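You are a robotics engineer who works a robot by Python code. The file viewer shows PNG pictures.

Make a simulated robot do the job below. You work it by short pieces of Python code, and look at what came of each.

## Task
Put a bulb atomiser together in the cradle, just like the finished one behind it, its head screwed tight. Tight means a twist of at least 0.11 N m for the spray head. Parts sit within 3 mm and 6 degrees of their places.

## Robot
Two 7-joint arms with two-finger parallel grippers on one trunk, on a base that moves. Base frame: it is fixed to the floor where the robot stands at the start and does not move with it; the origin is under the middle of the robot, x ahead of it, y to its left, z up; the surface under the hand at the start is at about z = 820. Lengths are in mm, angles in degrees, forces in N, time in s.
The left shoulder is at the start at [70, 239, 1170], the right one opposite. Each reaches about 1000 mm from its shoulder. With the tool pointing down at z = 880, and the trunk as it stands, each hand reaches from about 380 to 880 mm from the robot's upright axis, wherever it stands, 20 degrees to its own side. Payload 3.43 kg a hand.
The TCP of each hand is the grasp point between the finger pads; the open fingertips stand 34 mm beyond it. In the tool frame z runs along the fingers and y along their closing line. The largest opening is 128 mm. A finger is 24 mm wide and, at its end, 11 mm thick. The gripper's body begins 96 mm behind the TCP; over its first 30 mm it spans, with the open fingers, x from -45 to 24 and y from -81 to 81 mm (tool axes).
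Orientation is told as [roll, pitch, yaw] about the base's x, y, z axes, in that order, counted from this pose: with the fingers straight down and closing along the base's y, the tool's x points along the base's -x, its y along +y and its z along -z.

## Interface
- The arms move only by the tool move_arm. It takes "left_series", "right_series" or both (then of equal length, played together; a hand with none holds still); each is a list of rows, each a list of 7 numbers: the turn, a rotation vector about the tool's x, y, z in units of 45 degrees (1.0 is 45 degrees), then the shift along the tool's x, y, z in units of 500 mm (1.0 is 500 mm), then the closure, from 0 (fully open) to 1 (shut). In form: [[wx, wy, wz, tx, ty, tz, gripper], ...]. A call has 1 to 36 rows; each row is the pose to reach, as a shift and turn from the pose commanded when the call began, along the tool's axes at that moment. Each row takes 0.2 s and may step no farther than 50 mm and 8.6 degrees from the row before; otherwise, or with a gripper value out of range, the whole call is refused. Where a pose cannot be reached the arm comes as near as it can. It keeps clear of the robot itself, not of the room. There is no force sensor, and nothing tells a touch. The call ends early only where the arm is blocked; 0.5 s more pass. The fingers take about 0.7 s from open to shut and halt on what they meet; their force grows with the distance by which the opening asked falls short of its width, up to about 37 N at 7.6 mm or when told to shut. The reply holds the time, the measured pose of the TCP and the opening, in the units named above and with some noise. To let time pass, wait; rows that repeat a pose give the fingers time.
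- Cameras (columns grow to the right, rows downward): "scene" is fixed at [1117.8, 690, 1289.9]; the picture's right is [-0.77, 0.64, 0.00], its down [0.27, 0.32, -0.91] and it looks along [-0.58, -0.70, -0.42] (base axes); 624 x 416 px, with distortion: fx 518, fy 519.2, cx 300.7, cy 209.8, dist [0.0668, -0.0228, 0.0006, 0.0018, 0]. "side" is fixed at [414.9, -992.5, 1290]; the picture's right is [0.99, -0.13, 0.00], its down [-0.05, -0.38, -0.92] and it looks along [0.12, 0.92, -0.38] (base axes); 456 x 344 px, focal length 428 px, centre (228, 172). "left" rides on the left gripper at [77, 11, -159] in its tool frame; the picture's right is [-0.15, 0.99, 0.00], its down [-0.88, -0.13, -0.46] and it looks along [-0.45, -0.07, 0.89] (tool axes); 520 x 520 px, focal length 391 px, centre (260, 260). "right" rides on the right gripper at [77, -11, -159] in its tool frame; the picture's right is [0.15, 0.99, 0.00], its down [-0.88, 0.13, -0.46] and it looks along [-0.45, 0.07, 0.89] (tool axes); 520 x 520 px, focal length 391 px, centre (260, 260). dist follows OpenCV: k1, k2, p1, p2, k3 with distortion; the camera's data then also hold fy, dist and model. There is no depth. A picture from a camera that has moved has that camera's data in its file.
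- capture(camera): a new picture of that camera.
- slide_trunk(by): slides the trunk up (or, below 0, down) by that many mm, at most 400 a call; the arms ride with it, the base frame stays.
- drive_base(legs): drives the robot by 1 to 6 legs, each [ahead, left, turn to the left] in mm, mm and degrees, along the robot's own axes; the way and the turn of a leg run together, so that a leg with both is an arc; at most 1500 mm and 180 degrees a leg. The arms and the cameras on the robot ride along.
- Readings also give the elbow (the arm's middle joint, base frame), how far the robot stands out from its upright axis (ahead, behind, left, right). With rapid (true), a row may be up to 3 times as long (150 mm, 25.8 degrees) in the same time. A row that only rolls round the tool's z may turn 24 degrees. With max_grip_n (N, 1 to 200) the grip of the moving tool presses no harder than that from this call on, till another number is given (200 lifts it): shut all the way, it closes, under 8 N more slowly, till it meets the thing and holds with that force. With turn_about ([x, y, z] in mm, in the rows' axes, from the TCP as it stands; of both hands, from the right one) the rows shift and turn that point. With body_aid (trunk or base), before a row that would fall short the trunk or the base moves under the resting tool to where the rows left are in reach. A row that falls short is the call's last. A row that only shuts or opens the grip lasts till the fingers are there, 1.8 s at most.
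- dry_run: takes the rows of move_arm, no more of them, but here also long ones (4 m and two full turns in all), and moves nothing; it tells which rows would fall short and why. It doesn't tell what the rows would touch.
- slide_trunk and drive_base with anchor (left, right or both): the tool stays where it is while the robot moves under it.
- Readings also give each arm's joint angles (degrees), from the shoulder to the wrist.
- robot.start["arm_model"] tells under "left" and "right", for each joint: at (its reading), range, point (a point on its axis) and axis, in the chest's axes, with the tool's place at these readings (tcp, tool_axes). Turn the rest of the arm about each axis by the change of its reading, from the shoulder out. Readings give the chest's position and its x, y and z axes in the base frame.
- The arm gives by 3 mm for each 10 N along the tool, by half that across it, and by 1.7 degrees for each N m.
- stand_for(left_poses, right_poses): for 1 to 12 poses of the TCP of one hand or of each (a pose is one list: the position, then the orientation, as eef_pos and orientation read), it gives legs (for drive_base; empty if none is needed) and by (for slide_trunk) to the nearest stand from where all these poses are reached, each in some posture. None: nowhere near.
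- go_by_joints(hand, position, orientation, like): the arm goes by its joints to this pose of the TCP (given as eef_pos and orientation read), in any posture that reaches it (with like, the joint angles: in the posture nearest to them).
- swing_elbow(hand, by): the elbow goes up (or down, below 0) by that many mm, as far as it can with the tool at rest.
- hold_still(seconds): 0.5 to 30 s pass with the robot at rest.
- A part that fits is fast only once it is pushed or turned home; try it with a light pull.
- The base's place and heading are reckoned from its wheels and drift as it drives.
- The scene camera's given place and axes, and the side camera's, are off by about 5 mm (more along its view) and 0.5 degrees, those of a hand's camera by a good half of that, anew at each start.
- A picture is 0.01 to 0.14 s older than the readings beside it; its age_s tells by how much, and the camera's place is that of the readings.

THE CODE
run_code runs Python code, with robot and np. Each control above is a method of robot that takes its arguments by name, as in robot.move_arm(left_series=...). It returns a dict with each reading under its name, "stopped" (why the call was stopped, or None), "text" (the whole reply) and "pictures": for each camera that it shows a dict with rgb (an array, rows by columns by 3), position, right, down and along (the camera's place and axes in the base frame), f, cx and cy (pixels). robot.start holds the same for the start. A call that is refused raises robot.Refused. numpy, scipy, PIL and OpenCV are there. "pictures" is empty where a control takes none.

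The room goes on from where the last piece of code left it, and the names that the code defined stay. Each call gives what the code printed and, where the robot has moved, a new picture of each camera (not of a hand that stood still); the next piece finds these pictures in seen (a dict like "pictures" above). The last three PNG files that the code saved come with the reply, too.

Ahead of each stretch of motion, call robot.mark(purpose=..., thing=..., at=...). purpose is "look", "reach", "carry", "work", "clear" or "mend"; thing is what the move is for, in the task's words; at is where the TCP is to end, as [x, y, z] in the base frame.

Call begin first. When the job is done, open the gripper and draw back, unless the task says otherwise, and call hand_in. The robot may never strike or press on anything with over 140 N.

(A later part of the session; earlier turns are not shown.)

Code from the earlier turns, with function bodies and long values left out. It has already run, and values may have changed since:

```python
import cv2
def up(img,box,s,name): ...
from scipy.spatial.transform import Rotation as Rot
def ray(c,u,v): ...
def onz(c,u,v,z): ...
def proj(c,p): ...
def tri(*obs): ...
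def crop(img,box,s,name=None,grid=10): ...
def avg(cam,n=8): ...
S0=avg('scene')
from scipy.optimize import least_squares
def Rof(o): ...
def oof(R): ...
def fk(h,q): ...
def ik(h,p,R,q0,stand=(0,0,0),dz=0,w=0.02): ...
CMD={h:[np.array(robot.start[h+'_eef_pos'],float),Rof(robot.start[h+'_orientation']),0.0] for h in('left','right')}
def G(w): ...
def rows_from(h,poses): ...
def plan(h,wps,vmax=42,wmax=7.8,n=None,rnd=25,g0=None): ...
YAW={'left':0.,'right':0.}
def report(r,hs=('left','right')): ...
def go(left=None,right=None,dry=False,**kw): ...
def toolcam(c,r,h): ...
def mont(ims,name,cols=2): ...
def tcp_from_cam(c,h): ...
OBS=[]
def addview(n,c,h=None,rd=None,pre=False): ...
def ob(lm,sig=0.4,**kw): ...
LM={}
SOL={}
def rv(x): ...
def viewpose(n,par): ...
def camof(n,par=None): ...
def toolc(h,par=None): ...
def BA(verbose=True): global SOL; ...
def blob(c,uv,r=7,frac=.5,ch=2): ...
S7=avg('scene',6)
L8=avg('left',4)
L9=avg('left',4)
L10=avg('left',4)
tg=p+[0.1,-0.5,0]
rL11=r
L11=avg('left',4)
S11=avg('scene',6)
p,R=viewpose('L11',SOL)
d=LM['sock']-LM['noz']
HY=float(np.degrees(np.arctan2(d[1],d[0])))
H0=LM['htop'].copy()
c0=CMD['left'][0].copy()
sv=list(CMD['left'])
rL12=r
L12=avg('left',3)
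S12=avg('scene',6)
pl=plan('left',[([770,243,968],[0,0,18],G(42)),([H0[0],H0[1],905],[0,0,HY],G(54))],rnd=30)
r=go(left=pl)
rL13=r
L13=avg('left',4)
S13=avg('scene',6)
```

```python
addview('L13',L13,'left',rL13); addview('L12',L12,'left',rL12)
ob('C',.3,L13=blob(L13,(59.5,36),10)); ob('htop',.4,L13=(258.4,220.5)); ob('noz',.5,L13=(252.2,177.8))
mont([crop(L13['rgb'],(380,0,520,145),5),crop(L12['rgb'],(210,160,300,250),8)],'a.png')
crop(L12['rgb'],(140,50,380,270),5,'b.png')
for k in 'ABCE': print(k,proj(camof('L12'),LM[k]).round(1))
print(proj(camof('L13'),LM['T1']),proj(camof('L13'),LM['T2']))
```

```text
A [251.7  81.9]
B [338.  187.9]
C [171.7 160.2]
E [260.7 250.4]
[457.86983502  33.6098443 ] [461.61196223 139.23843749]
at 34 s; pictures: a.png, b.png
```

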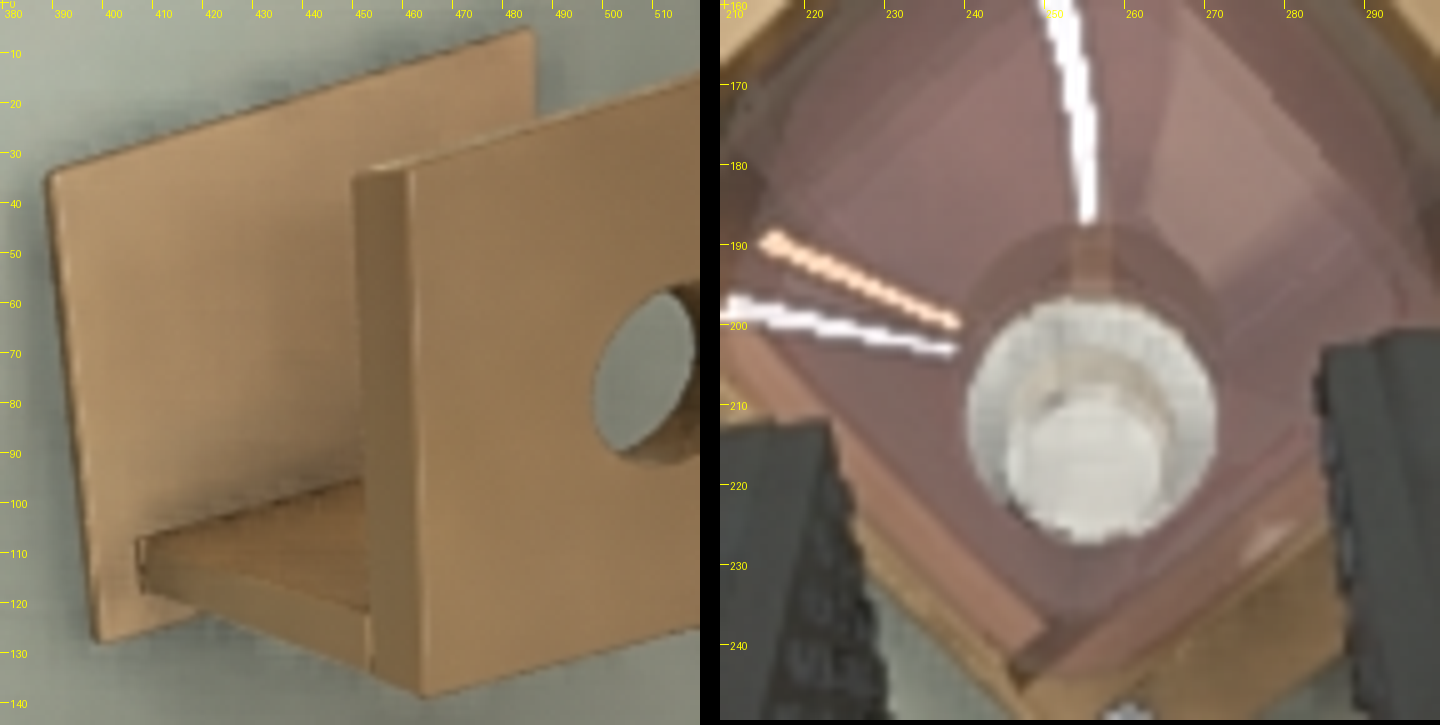

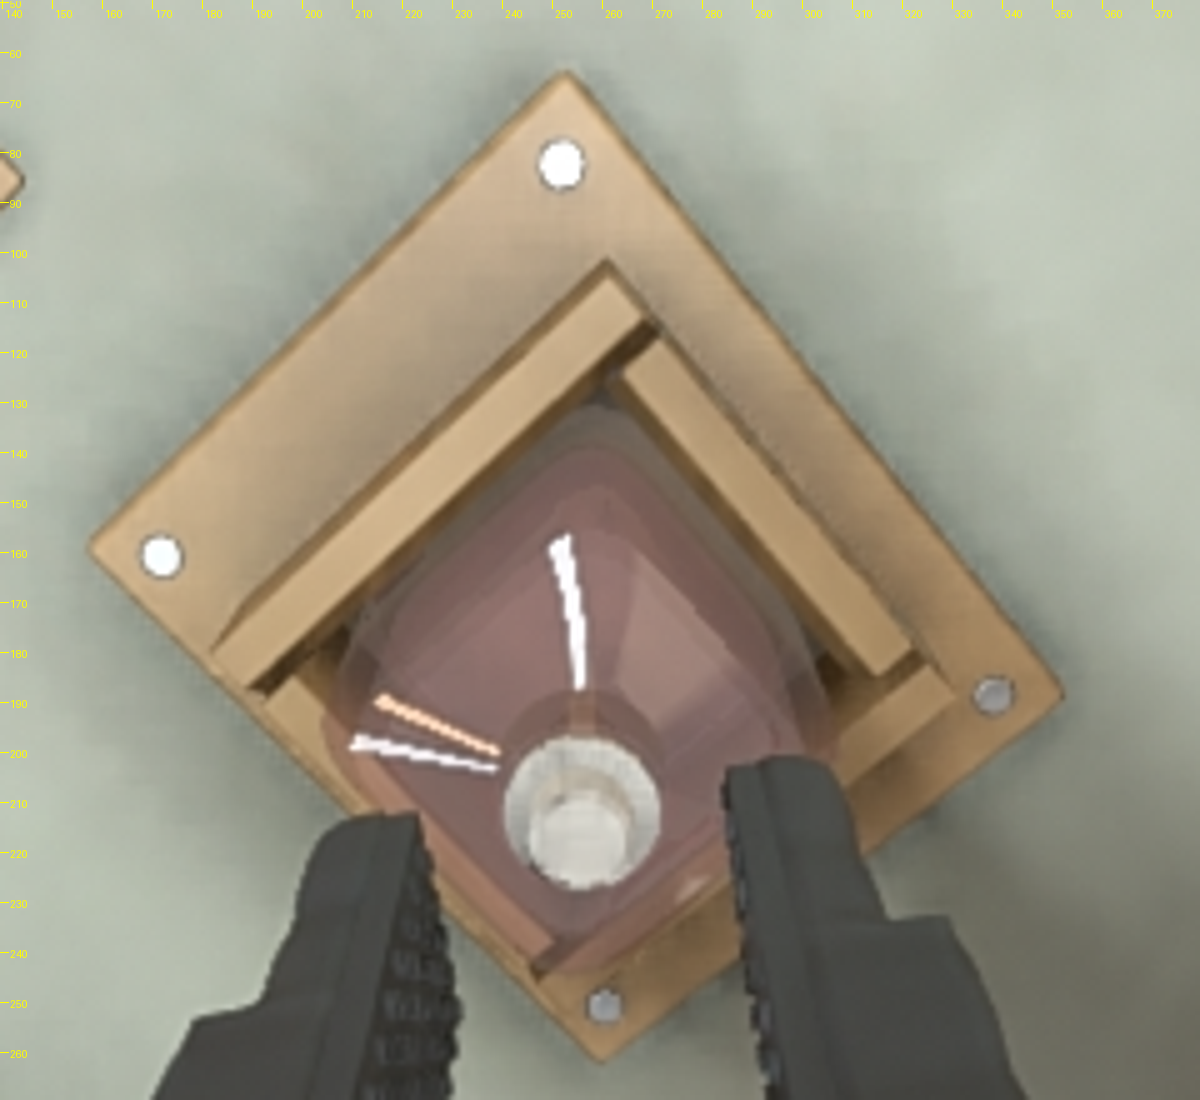

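```python
ob('A',.3,L12=blob(L12,(251.7,82),7)); ob('C',.3,L12=blob(L12,(171.9,160.7),7)); ob('B',.4,L12=(338.3,188.5)); ob('E',.4,L12=(260.6,250.7))
ob('flange12',.4,L12=(255.9,211.7),S=(323.5,272)); ob('knob12',.5,L12=(255.4,217.7),S=(323.6,266.7))
ob('T1',.7,L13=(462.3,33.5)); ob('T2',.7,L13=(464.5,139))
BA(False)
for k in('htop','noz','flange12','knob12'): print(k,LM[k].round(1))
print(viewpose('L13',SOL)[0],oof(viewpose('L13',SOL)[1]))
print('stand moved?',np.abs(S0['rgb'][385:410,270:335].astype(float)-S13['rgb'][385:410,270:335]).mean())
def projN(c,Pn):
    Pn=np.asarray(Pn,float)-c['position']; w=Pn@c['along']; x=Pn@c['right']/w; y=Pn@c['down']/w
    if 'dist' in c:
        k1,k2,p1,p2,k3=c['dist']; r2=x*x+y*y; s=1+k1*r2+k2*r2*r2
        x,y=x*s+2*p1*x*y+p2*(r2+2*x*x), y*s+p1*(r2+2*y*y)+2*p2*x*y
    return np.stack([c['cx']+c['f']*x, c['cy']+c.get('fy',c['f'])*y],1)
TH=np.linspace(0,2*np.pi,48,endpoint=False)
def ringz(r,z): return np.stack([r*np.cos(TH),r*np.sin(TH),np.full(48,z)],1)
def ringx(r,x,z): return np.stack([np.full(48,x),r*np.cos(TH),z+r*np.sin(TH)],1)
HM=dict(rc=14.,hc=15.,hs=21.,rb=9.,rk=10.,zk=37.,rt=6.3,H=43.,za=32.5,rs=5.4,ls=21.,rn=3.2,ln=21.)
def headprims(m):
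    return [np.r_[ringz(m['rc'],0),ringz(m['rc'],m['hc']),ringz(m['rb'],m['hs'])],np.r_[ringz(m['rb'],m['hs']),ringz(m['rb'],m['zk']-3)],
            np.r_[ringz(m['rb'],m['zk']-4),ringz(m['rk'],m['zk']),ringz(m['rt'],m['H'])],np.r_[ringx(m['rs'],0,m['za']),ringx(m['rs'],m['ls'],m['za'])],np.r_[ringx(m['rn'],0,m['za']),ringx(m['rn'],-m['ln'],m['za'])]]
from scipy.spatial import ConvexHull
def sdf(c,prims,pts):
    out=np.full(len(pts),1e9)
    for Pn in prims:
        eq=ConvexHull(projN(c,Pn)).equations; out=np.minimum(out,(pts@eq[:,:2].T+eq[:,2]).max(1))
    return out
def goldedge(c,box,s=4,thr=None):
    a=cv2.resize(c['rgb'][box[1]:box[3],box[0]:box[2]].astype(np.float32),None,fx=s,fy=s,interpolation=cv2.INTER_CUBIC)
    sat=(a[...,0]-a[...,2])/(a[...,0]+a[...,2]+1)
    bg=np.median(np.r_[sat[0],sat[-1],sat[:,0],sat[:,-1]])
    m=(sat>(thr or bg+0.2)).astype(np.uint8)
    cs,_=cv2.findContours(m,cv2.RETR_EXTERNAL,cv2.CHAIN_APPROX_NONE); k=max(cs,key=cv2.contourArea)[::3,0].astype(float)
    return (k+.5)/s-.5+[box[0],box[1]]
HV=[('L8',L8,(45,62,130,135)),('L9',L9,(18,65,118,142)),('L10',L10,(132,250,185,305)),('L11',L11,(105,295,168,362)),('L13',L13,(226,166,292,258)),('S',S0,(205,338,250,388))]
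HE=[(n,goldedge(c,b)) for n,c,b in HV]
ks=list(HM)
def place(prims,pos,yaw,tilt=(0,0)):
    Rm=Rot.from_euler('xyz',[tilt[0],tilt[1],0],degrees=True).as_matrix()@rv([0,0,yaw]); return [Pn@Rm.T+pos for Pn in prims]
cs_={n:camof(n) for n,_ in HE}
def f(x):
    m=dict(zip(ks,x[4:])); pr=place(headprims(m),x[:3],x[3])
    return np.r_[np.concatenate([sdf(cs_[n],pr,e) for n,e in HE]),(x[4:]-np.array([HM[k] for k in ks]))*1.0,(projN(cs_['L13'],[x[:3]+[0,0,m['H']]])[0]-[258.4,220.5])*5]
s=least_squares(f,np.r_[855.5,238.8,820.5,-18.7,[HM[k] for k in ks]],loss='soft_l1',f_scale=.5)
HP=s.x[:4].copy(); HM=dict(zip(ks,s.x[4:])); print(HP.round(2),{k:round(v,2) for k,v in HM.items()},np.sqrt(np.mean(s.fun**2)))
from PIL import ImageDraw
def overlay(c,img,prims,box,sc,col=(0,255,255)):
    im=crop(img,box,sc); d=ImageDraw.Draw(im)
    for Pn in prims:
        q=projN(c,Pn); q=q[ConvexHull(q).vertices]; q=(q-[box[0],box[1]]+.5)*sc; d.line([tuple(t) for t in np.r_[q,q[:1]]],fill=col)
    return im
mont([overlay(cs_[n],c['rgb'],place(headprims(HM),HP[:3],HP[3]),b,int(560/max(b[2]-b[0],b[3]-b[1]))) for n,c,b in HV],'a.png',3)
```

```text
rms 0.45
htop [855.6 239.2 863.9]
noz [835.6 245.6 853.5]
flange12 [700.  246.4 913.6]
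knob12 [700.5 246.5 922.3]
[856.28519294 238.1939506  904.2373691 ] [-1.74451098e-01  1.76746728e-02 -1.88593664e+01]
stand moved? 12.301538461538462
[855.87 239.02 821.8  -18.35] {'rc': np.float64(14.39), 'hc': np.float64(15.15), 'hs': np.float64(20.98), 'rb': np.float64(10.21), 'rk': np.float64(11.08), 'zk': np.float64(36.68), 'rt': np.float64(7.68), 'H': np.float64(41.3), 'za': np.float64(31.38), 'rs': np.float64(6.15), 'ls': np.float64(20.12), 'rn': np.float64(2.42), 'ln': np.float64(20.31)} 0.6032749415668126
at 34 s; pictures: a.png
```

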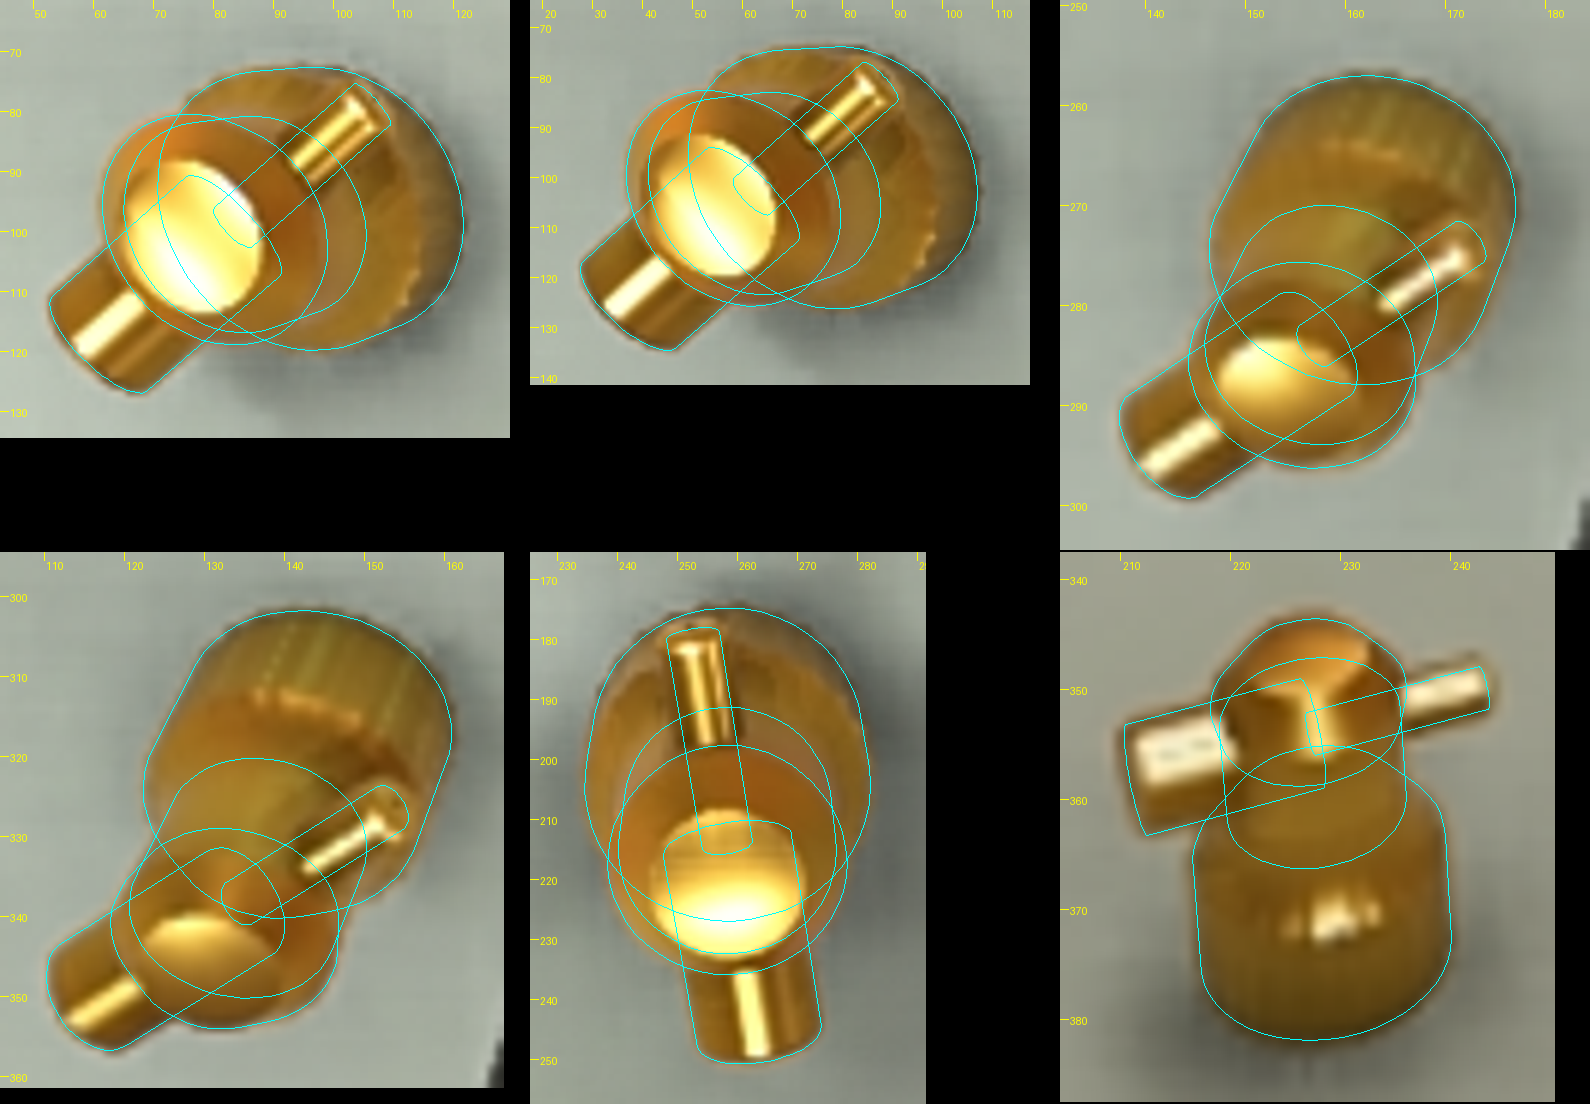

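```python
cS,cD=camof('S'),camof('D')
print('finished top',tri((cS,75.8,180.3),(cD,398,186.7)),'bulb',tri((cS,93,174.3),(cD,386,200.3)))
p,R=viewpose('L13',SOL); CMD['left'][0]=p.copy()
tg=np.array([855.8,239.1,855.5])
pl=plan('left',[(tg,[0,0,-18.3],G(44))],vmax=15)
pl+=[(pl[-1][0],pl[-1][1],1.0)]
r=go(left=pl,max_grip_n=14); rL14=r
L14=avg('left',4);S14=avg('scene',6)
print(tcp_from_cam(L14,'left'))
mont([crop(L14['rgb'],(200,170,320,300),7),crop(S14['rgb'],(195,330,260,400),12,grid=5)],'a.png')
```

```text
finished top (array([ 852.6, -264.8,  933.6]), [1.3, 1.3]) bulb (array([ 809.7, -302. ,  924.2]), [0.5, 0.5])
t 37.7 stopped None
left [855.6, 238.4, 855.3] [0.1, -0.1, -18.4] w 28.5 cmd [855.8 239.1 855.5] [  0.    0.  -18.3] q [84.3, 21.1, -92.4, 81.6, 85.1, -84.7, 42.4]
(array([855.8, 241. , 855.6]), array([  0.08,  -0.05, -18.41]))
at 38 s; pictures: scene, left, side, a.png
```

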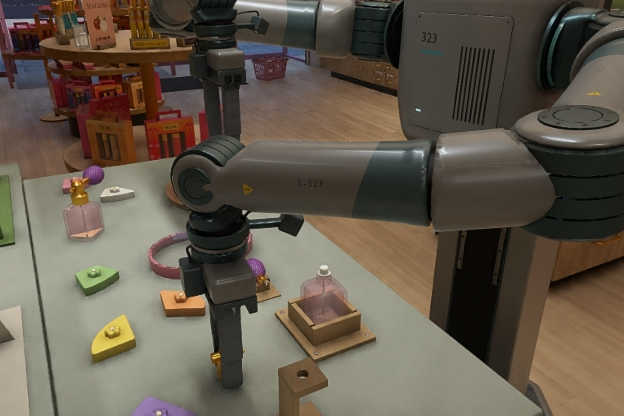

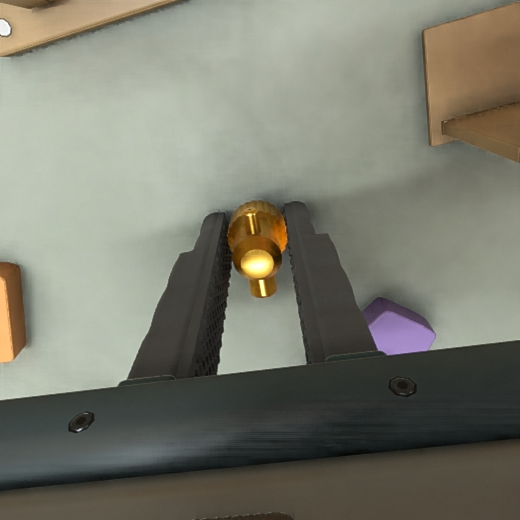

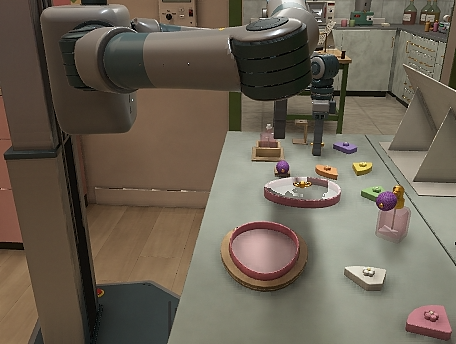

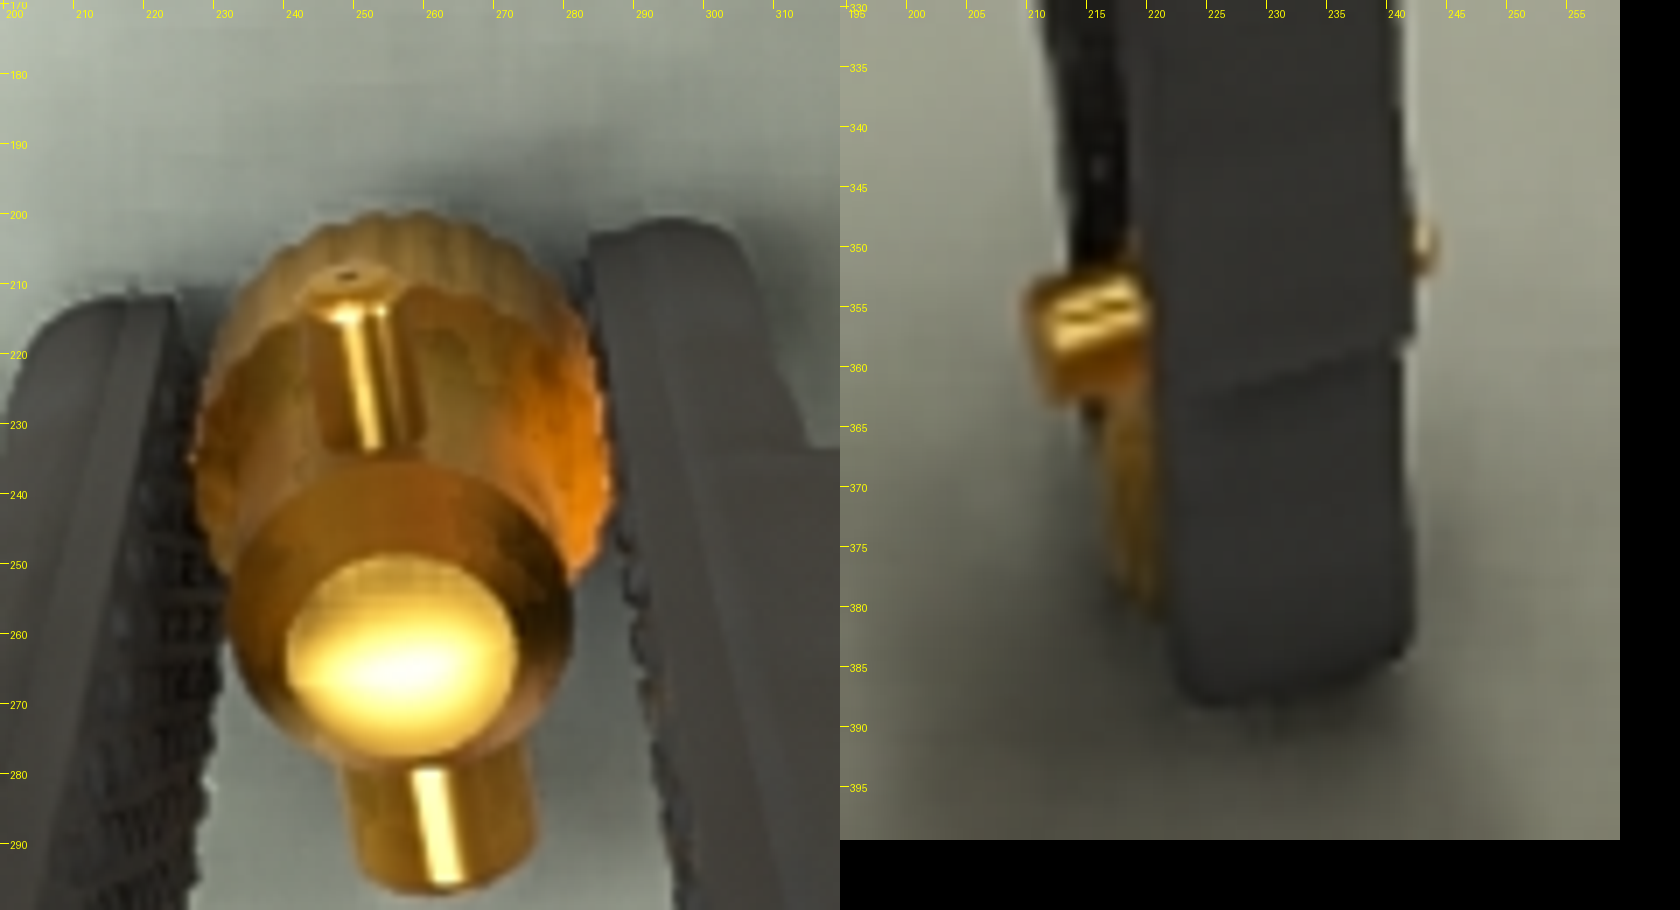

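```python
robot.mark(purpose='carry',thing='spray head onto the neck',at=[700.1,246.5,938])
pl=plan('left',[([855.8,239.1,885],[0,0,-14],1),([790,242,970],[0,0,35],1),([700.1,246.5,972],[0,0,76],1),([700.1,246.5,963],[0,0,78],1)],rnd=18)
print([x[0].round(0).tolist() for x in pl])
go(left=pl,dry=True)
r=go(left=pl); rL15=r; print([l for l in r['text'].split('\n') if 'allow' in l])
L15=avg('left',4);S15=avg('scene',6)
print(tcp_from_cam(L15,'left'))
mont([crop(L15['rgb'],(190,160,330,300),6),crop(S15['rgb'],(290,225,360,300),12,grid=5)],'a.png')
```

```text
[[856.0, 239.0, 874.0], [849.0, 239.0, 894.0], [838.0, 240.0, 908.0], [828.0, 240.0, 921.0], [817.0, 241.0, 935.0], [807.0, 241.0, 948.0], [796.0, 242.0, 962.0], [783.0, 242.0, 970.0], [766.0, 243.0, 971.0], [749.0, 244.0, 971.0], [731.0, 245.0, 971.0], [714.0, 246.0, 972.0], [703.0, 246.0, 970.0], [700.0, 246.0, 963.0]]
14 rows: every row is in reach
t 41.0 stopped None
left [697.9, 244.5, 963.5] [0.1, -0.3, 77.8] w 28.5 cmd [700.1 246.5 963. ] [ 0.  0. 78.] q [94.2, 29.9, -89.3, 115.5, 94.2, -91.2, 163.5]
["left joints allow a turn about the tool's z of: [330.0, -10.0]"]
(array([699.1, 246.9, 964. ]), array([ 2.000e-02, -3.100e-01,  7.774e+01]))
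at 41 s; pictures: scene, left, side, a.png
```

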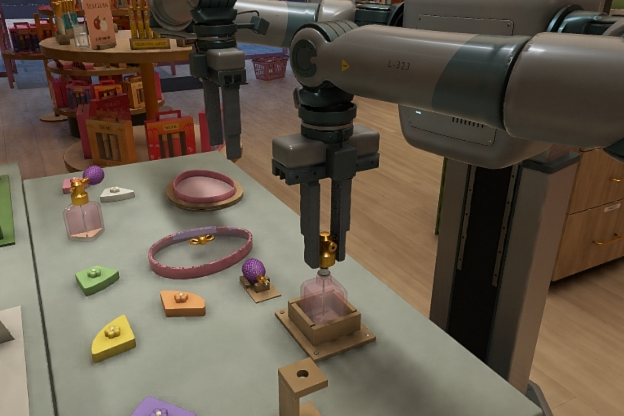

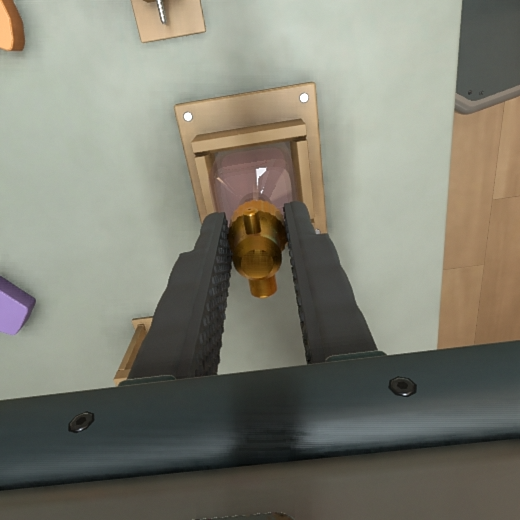

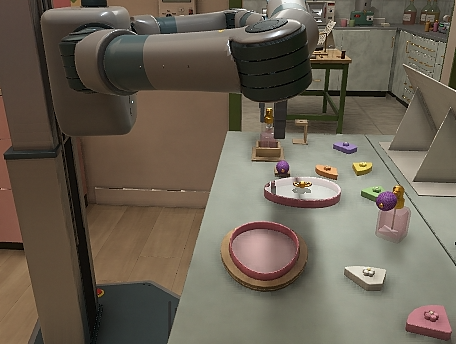

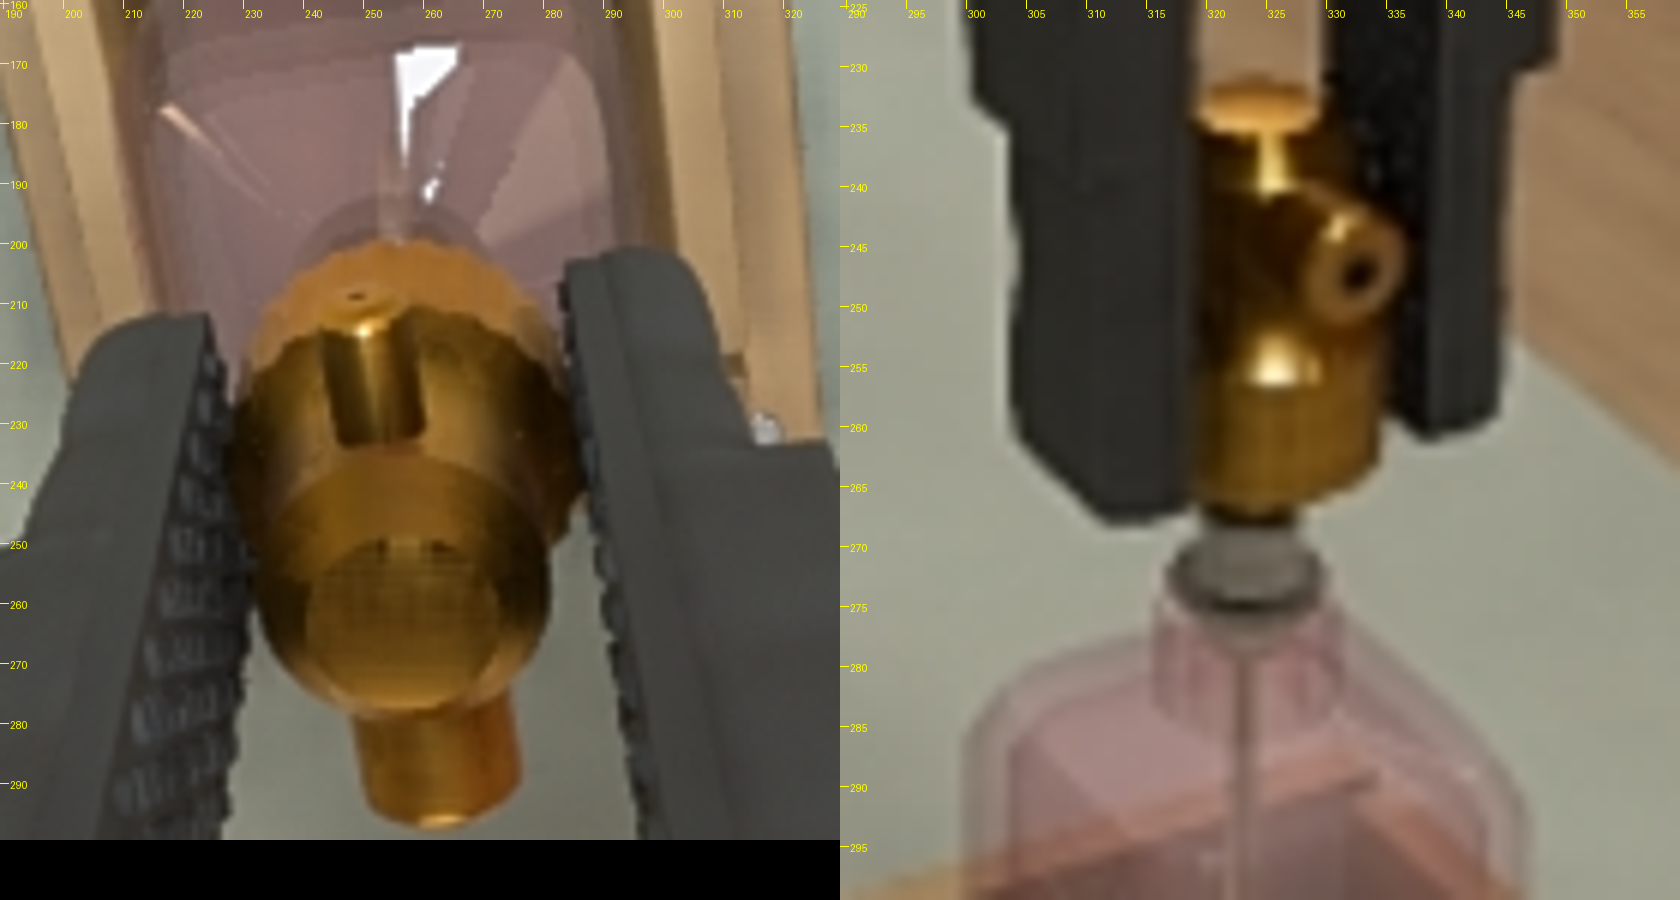

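```python
addview('L14',L14,'left',rL14); addview('L15',L15,'left',rL15)
ob('A',.3,L15=blob(L15,(304,97.5),7)); ob('C',.3,L15=blob(L15,(187.7,116),7))
ob('htop',.6,L14=(256.8,263.2)); ob('noz',.6,L14=(249.2,208.8))
ob('htop15',.5,L15=(256.8,263.2),S=(324.5,233.4))
BA(False)
p,R=viewpose('L15',SOL); print(p,oof(R)); print(LM['htop15'],'in tool',R.T@(LM['htop15']-p),LM['flange12'],LM['knob12'])
p4,R4_=viewpose('L14',SOL); print('in tool at grasp',R4_.T@(LM['htop']-p4),R4_.T@(HP[:3]-p4))
c=camof('L15'); print('socket hole',onz(camof('S'),332.6,247.2,LM['htop15'][2]-10.6))
pr=place(headprims(HM),LM['htop15']-[0,0,42.1],77.8)
nk=[np.r_[ringz(10.2,897),ringz(10.2,910.7)]+[700.1,246.5,0]]
mont([overlay(c,L15['rgb'],pr+nk,(190,160,330,300),6),overlay(camof('S'),S15['rgb'],pr+nk,(290,225,360,300),12)],'a.png')
```

```text
rms 0.45
[698.74287128 245.8568664  963.71426059] [ 4.53267585e-02 -3.13281368e-01  7.77674068e+01]
[698.68583803 245.33013836 972.43794625] in tool [ 0.47914628 -0.0489617  -8.72647743] [699.96839786 246.44494918 913.63133858] [700.45231927 246.51132723 922.32401936]
in tool at grasp [ 0.35435    -0.11337949 -8.31234196] [-1.75967186e-03 -2.61259854e-01  3.37445574e+01]
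socket hole [702.96179232 266.02465881 961.83794625]
at 41 s; pictures: a.png
```

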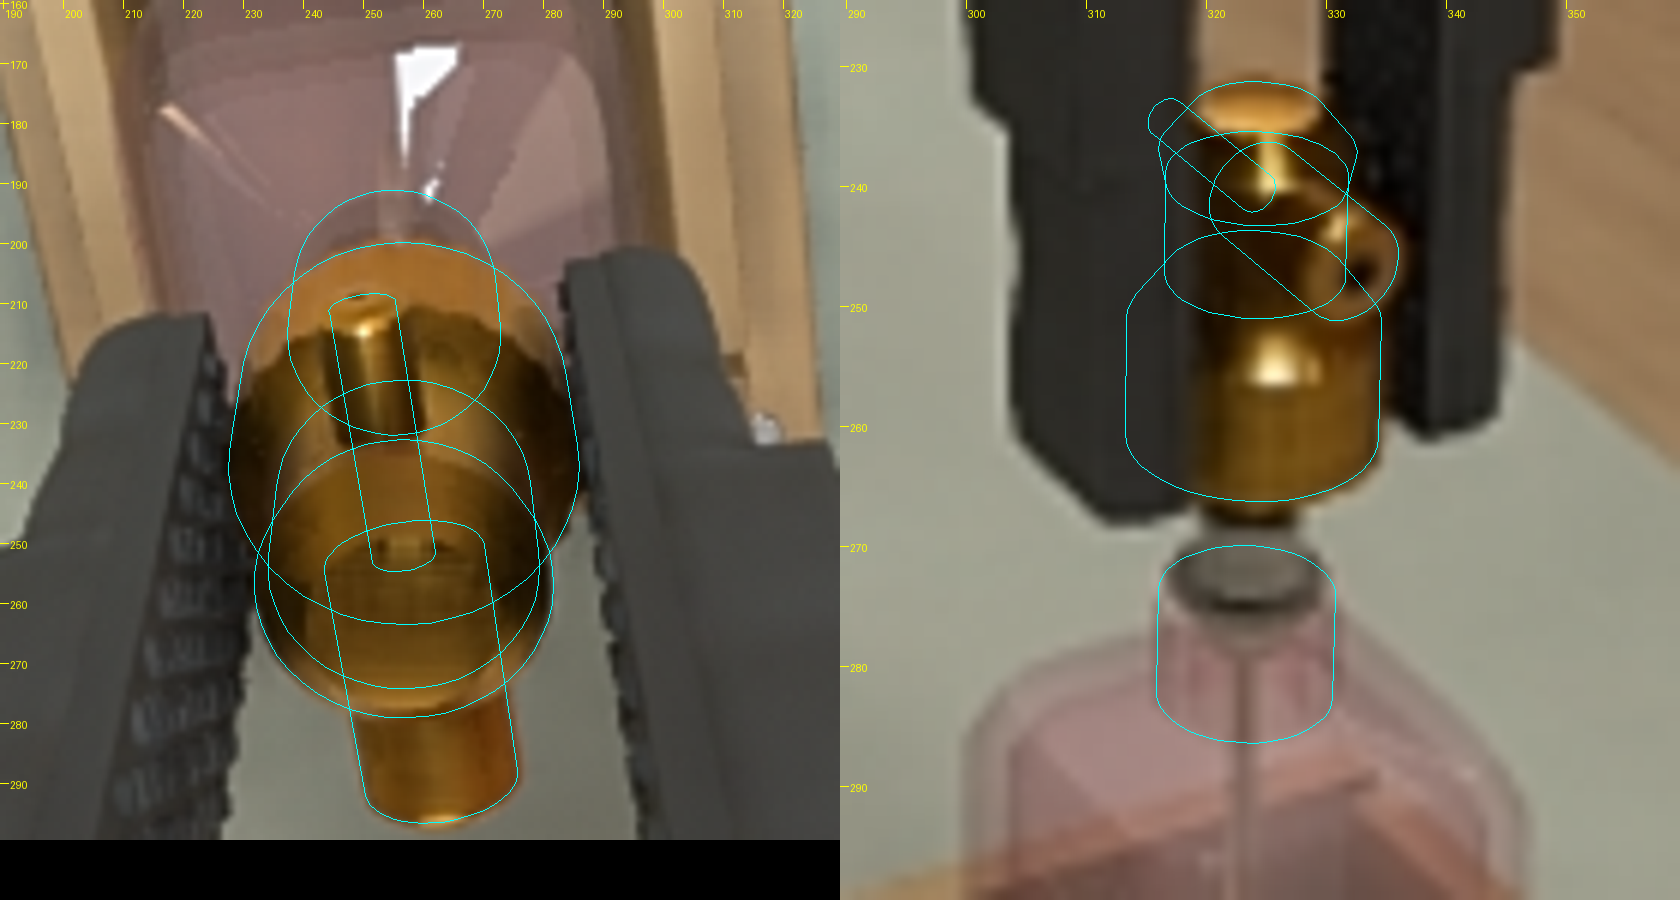

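```python
CMD['left'][0]=p.copy(); CMD['left'][1]=R.copy()
tg=p+[1.2,0.8,0]
o=np.array([0,0,78.])
pl=[(np.array([tg[0],tg[1],z]),o,1) for z in(960,954,948,942,937,934)]
r=go(left=pl); rL16=r
L16=avg('left',4);S16=avg('scene',6)
print(tcp_from_cam(L16,'left'))
addview('L16',L16,'left',rL16)
c=camof('L16')
ob('A',.3,L16=blob(L16,proj(c,LM['A']),8)); ob('C',.3,L16=blob(L16,proj(c,LM['C']),8))
BA(False); p,R=viewpose('L16',SOL); print(p,oof(R))
HT=np.array([0.2,-0.15,33.6])
pr=place(headprims(HM),p+R@HT,oof(R)[2])
mont([overlay(camof('L16'),L16['rgb'],pr,(190,160,330,300),6),overlay(camof('S'),S16['rgb'],pr,(290,225,360,300),12)],'a.png')
```

```text
t 42.5 stopped None
left [700.0, 245.0, 937.7] [-0.1, 0.2, 78.4] w 28.9 cmd [699.9 246.7 934. ] [ 0.  0. 78.] q [91.7, 30.2, -90.4, 115.5, 91.3, -89.6, 163.7]
(array([699.4, 246.2, 939. ]), array([5.000e-02, 2.000e-01, 7.832e+01]))
rms 0.45
[700.11245718 246.0966831  938.33040622] [-3.59804059e-02  1.78645601e-01  7.83566873e+01]
at 42 s; pictures: scene, left, side, a.png
```

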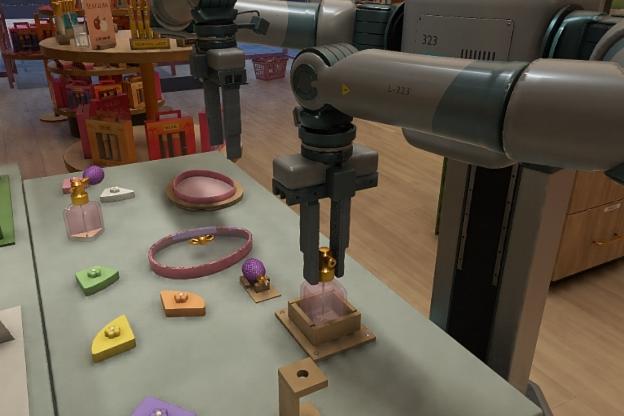

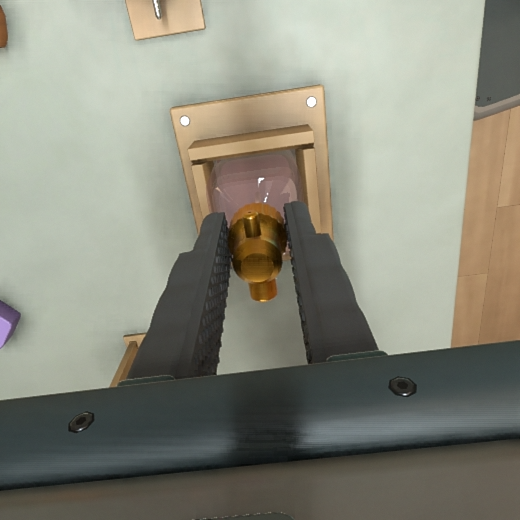

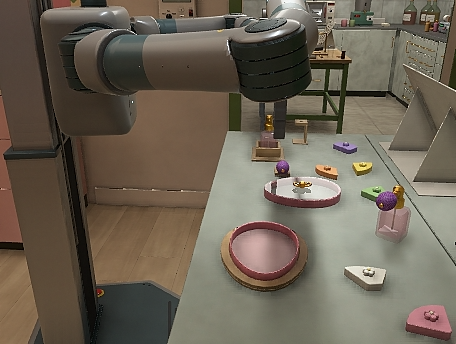

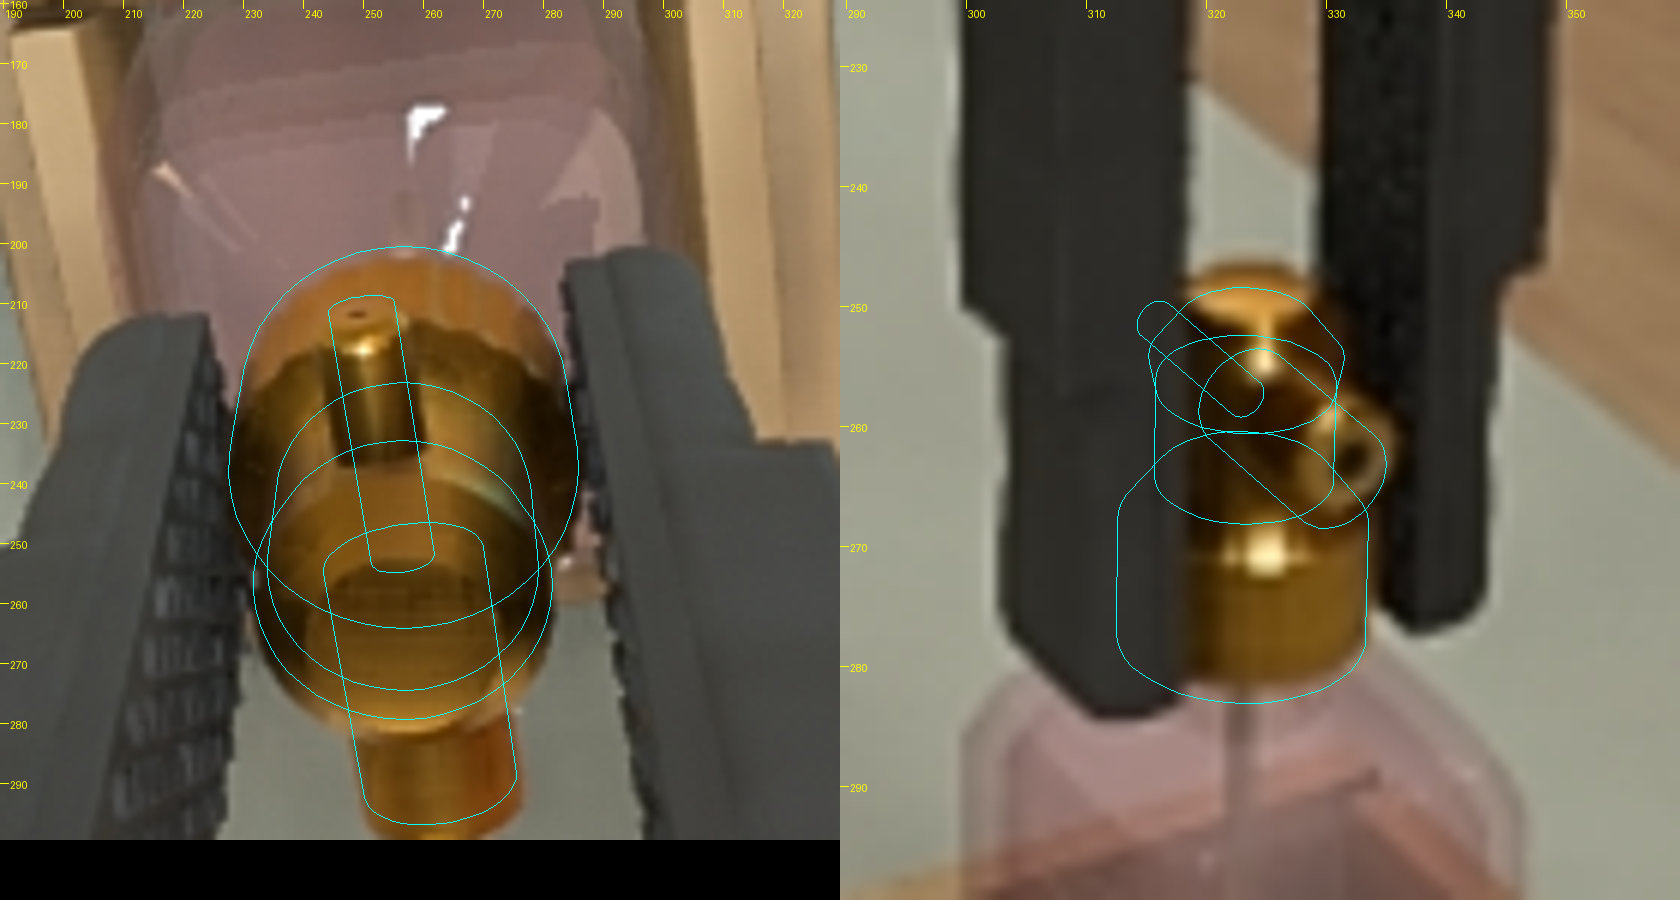

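```python
robot.mark(purpose='work',thing='screw the spray head on',at=[700,246.5,932])
def screw(y1,z1,step=15,z0=None,g=1):
    c=CMD['left'][0]; y0=YAW['left']; z0=c[2] if z0 is None else z0
    N=int(np.ceil(abs(y1-y0)/step))+1
    v=np.ones(N); v[0]=.5; v[-1]=.5; t=np.cumsum(v)/v.sum()
    return [(np.array([c[0],c[1],z0+(z1-z0)*k]),np.array([0,0,y0+(y1-y0)*k]),g) for k in t]
def headfit(n,Limg,Simg,rd,show=True):
    addview(n,Limg,'left',rd); c=camof(n)
    for k in 'ABCE':
        q=proj(c,LM[k])
        if 10<q[0]<510 and 10<q[1]<340:
            u,v=int(q[0]),int(q[1]); patch=Limg['rgb'][v-3:v+4,u-3:u+4].astype(float)
            if patch[...,2].mean()>120 and abs(patch[...,0].mean()-patch[...,2].mean())<25: ob(k,.4,**{n:blob(Limg,q,8)})
    BA(False); p,R=viewpose(n,SOL); print(n,[o[0] for o in OBS if o[1]==n],p.round(2),oof(R).round(2))
    pr=place(headprims(HM),p+R@HT,oof(R)[2])
    print('head bottom (if not slipped)',(p+R@HT).round(2))
    mont([overlay(camof(n),Limg['rgb'],pr,(190,170,330,310),6),overlay(camof('S'),Simg['rgb'],pr,(290,230,360,300),12)],'a.png')
    return p,R
HT=np.array([0.0,-0.15,31.0])
pl=screw(-42,934.7,z0=936)
r=go(left=pl); rL17=r
L17=avg('left',4);S17=avg('scene',6)
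p,R=headfit('L17',L17,S17,rL17)
```

```text
t 44.8 stopped None
left [700.0, 247.3, 936.7] [-0.2, -0.2, -41.7] w 28.8 cmd [699.9 246.7 934.7] [  0.   0. -42.] q [90.4, 30.3, -90.1, 115.5, 90.2, -89.6, 43.7]
rms 0.44
L17 ['A', 'B', 'E'] [700.1  246.56 936.51] [ -0.25  -0.19 -41.63]
head bottom (if not slipped) [699.99 246.28 905.51]
at 45 s; pictures: scene, left, side, a.png
```

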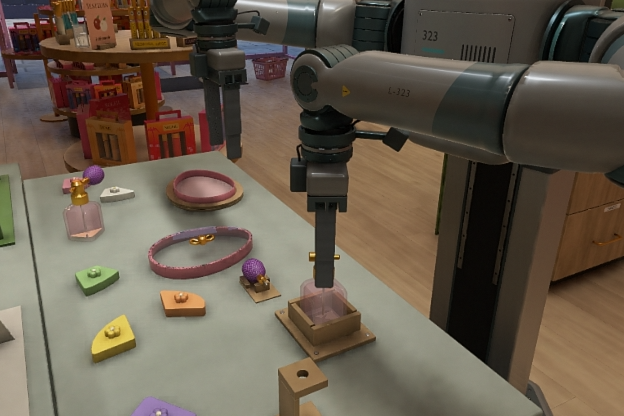

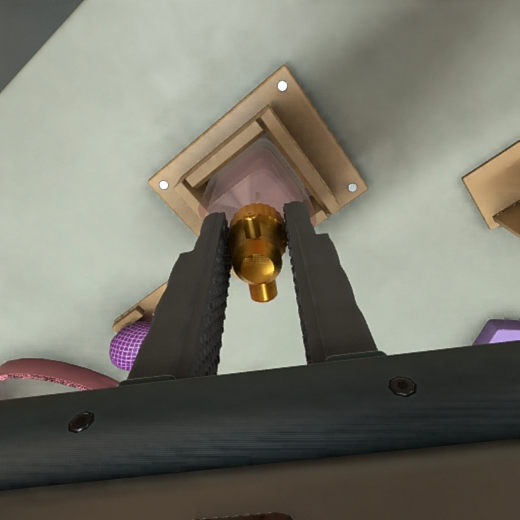

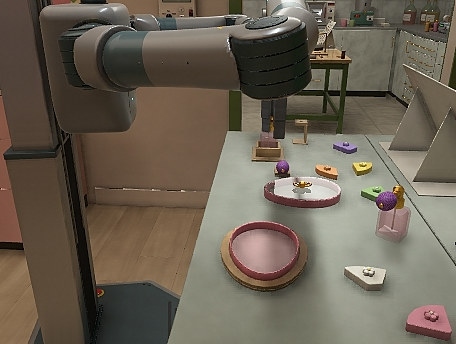

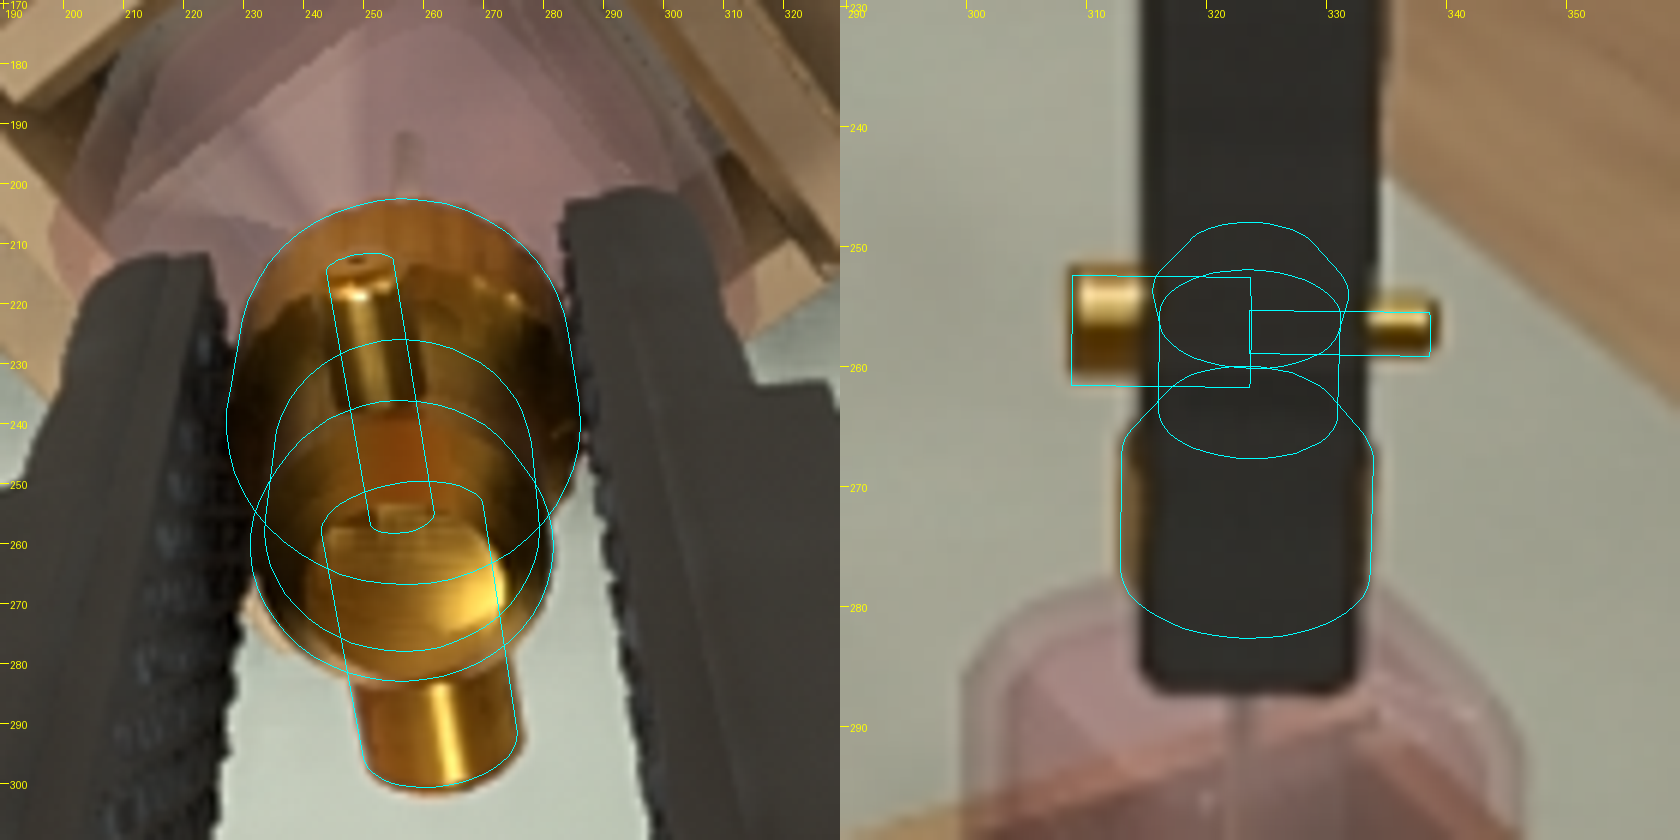

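```python
HT=np.array([0.0,-0.15,30.2])
pl=screw(-252,933.3,z0=935,step=17)
r=go(left=pl); rL18=r; print([l for l in r['text'].split('\n') if 'allow' in l])
L18=avg('left',4);S18=avg('scene',6)
p,R=headfit('L18',L18,S18,rL18)
```

```text
t 48.6 stopped None
left [700.0, 245.6, 936.6] [0.1, 0.3, 108.1] w 28.8 cmd [699.9 246.7 933.3] [  0.   0. 108.] q [89.8, 30.3, -89.3, 115.6, 90.0, -90.2, -166.5]
["left joints allow a turn about the tool's z of: [0.0, -340.0]"]
rms 0.45
L18 ['A', 'C', 'E'] [700.22 246.12 935.3 ] [  0.13   0.3  108.17]
head bottom (if not slipped) [700.34 245.99 905.1 ]
at 49 s; pictures: scene, left, side, a.png
```

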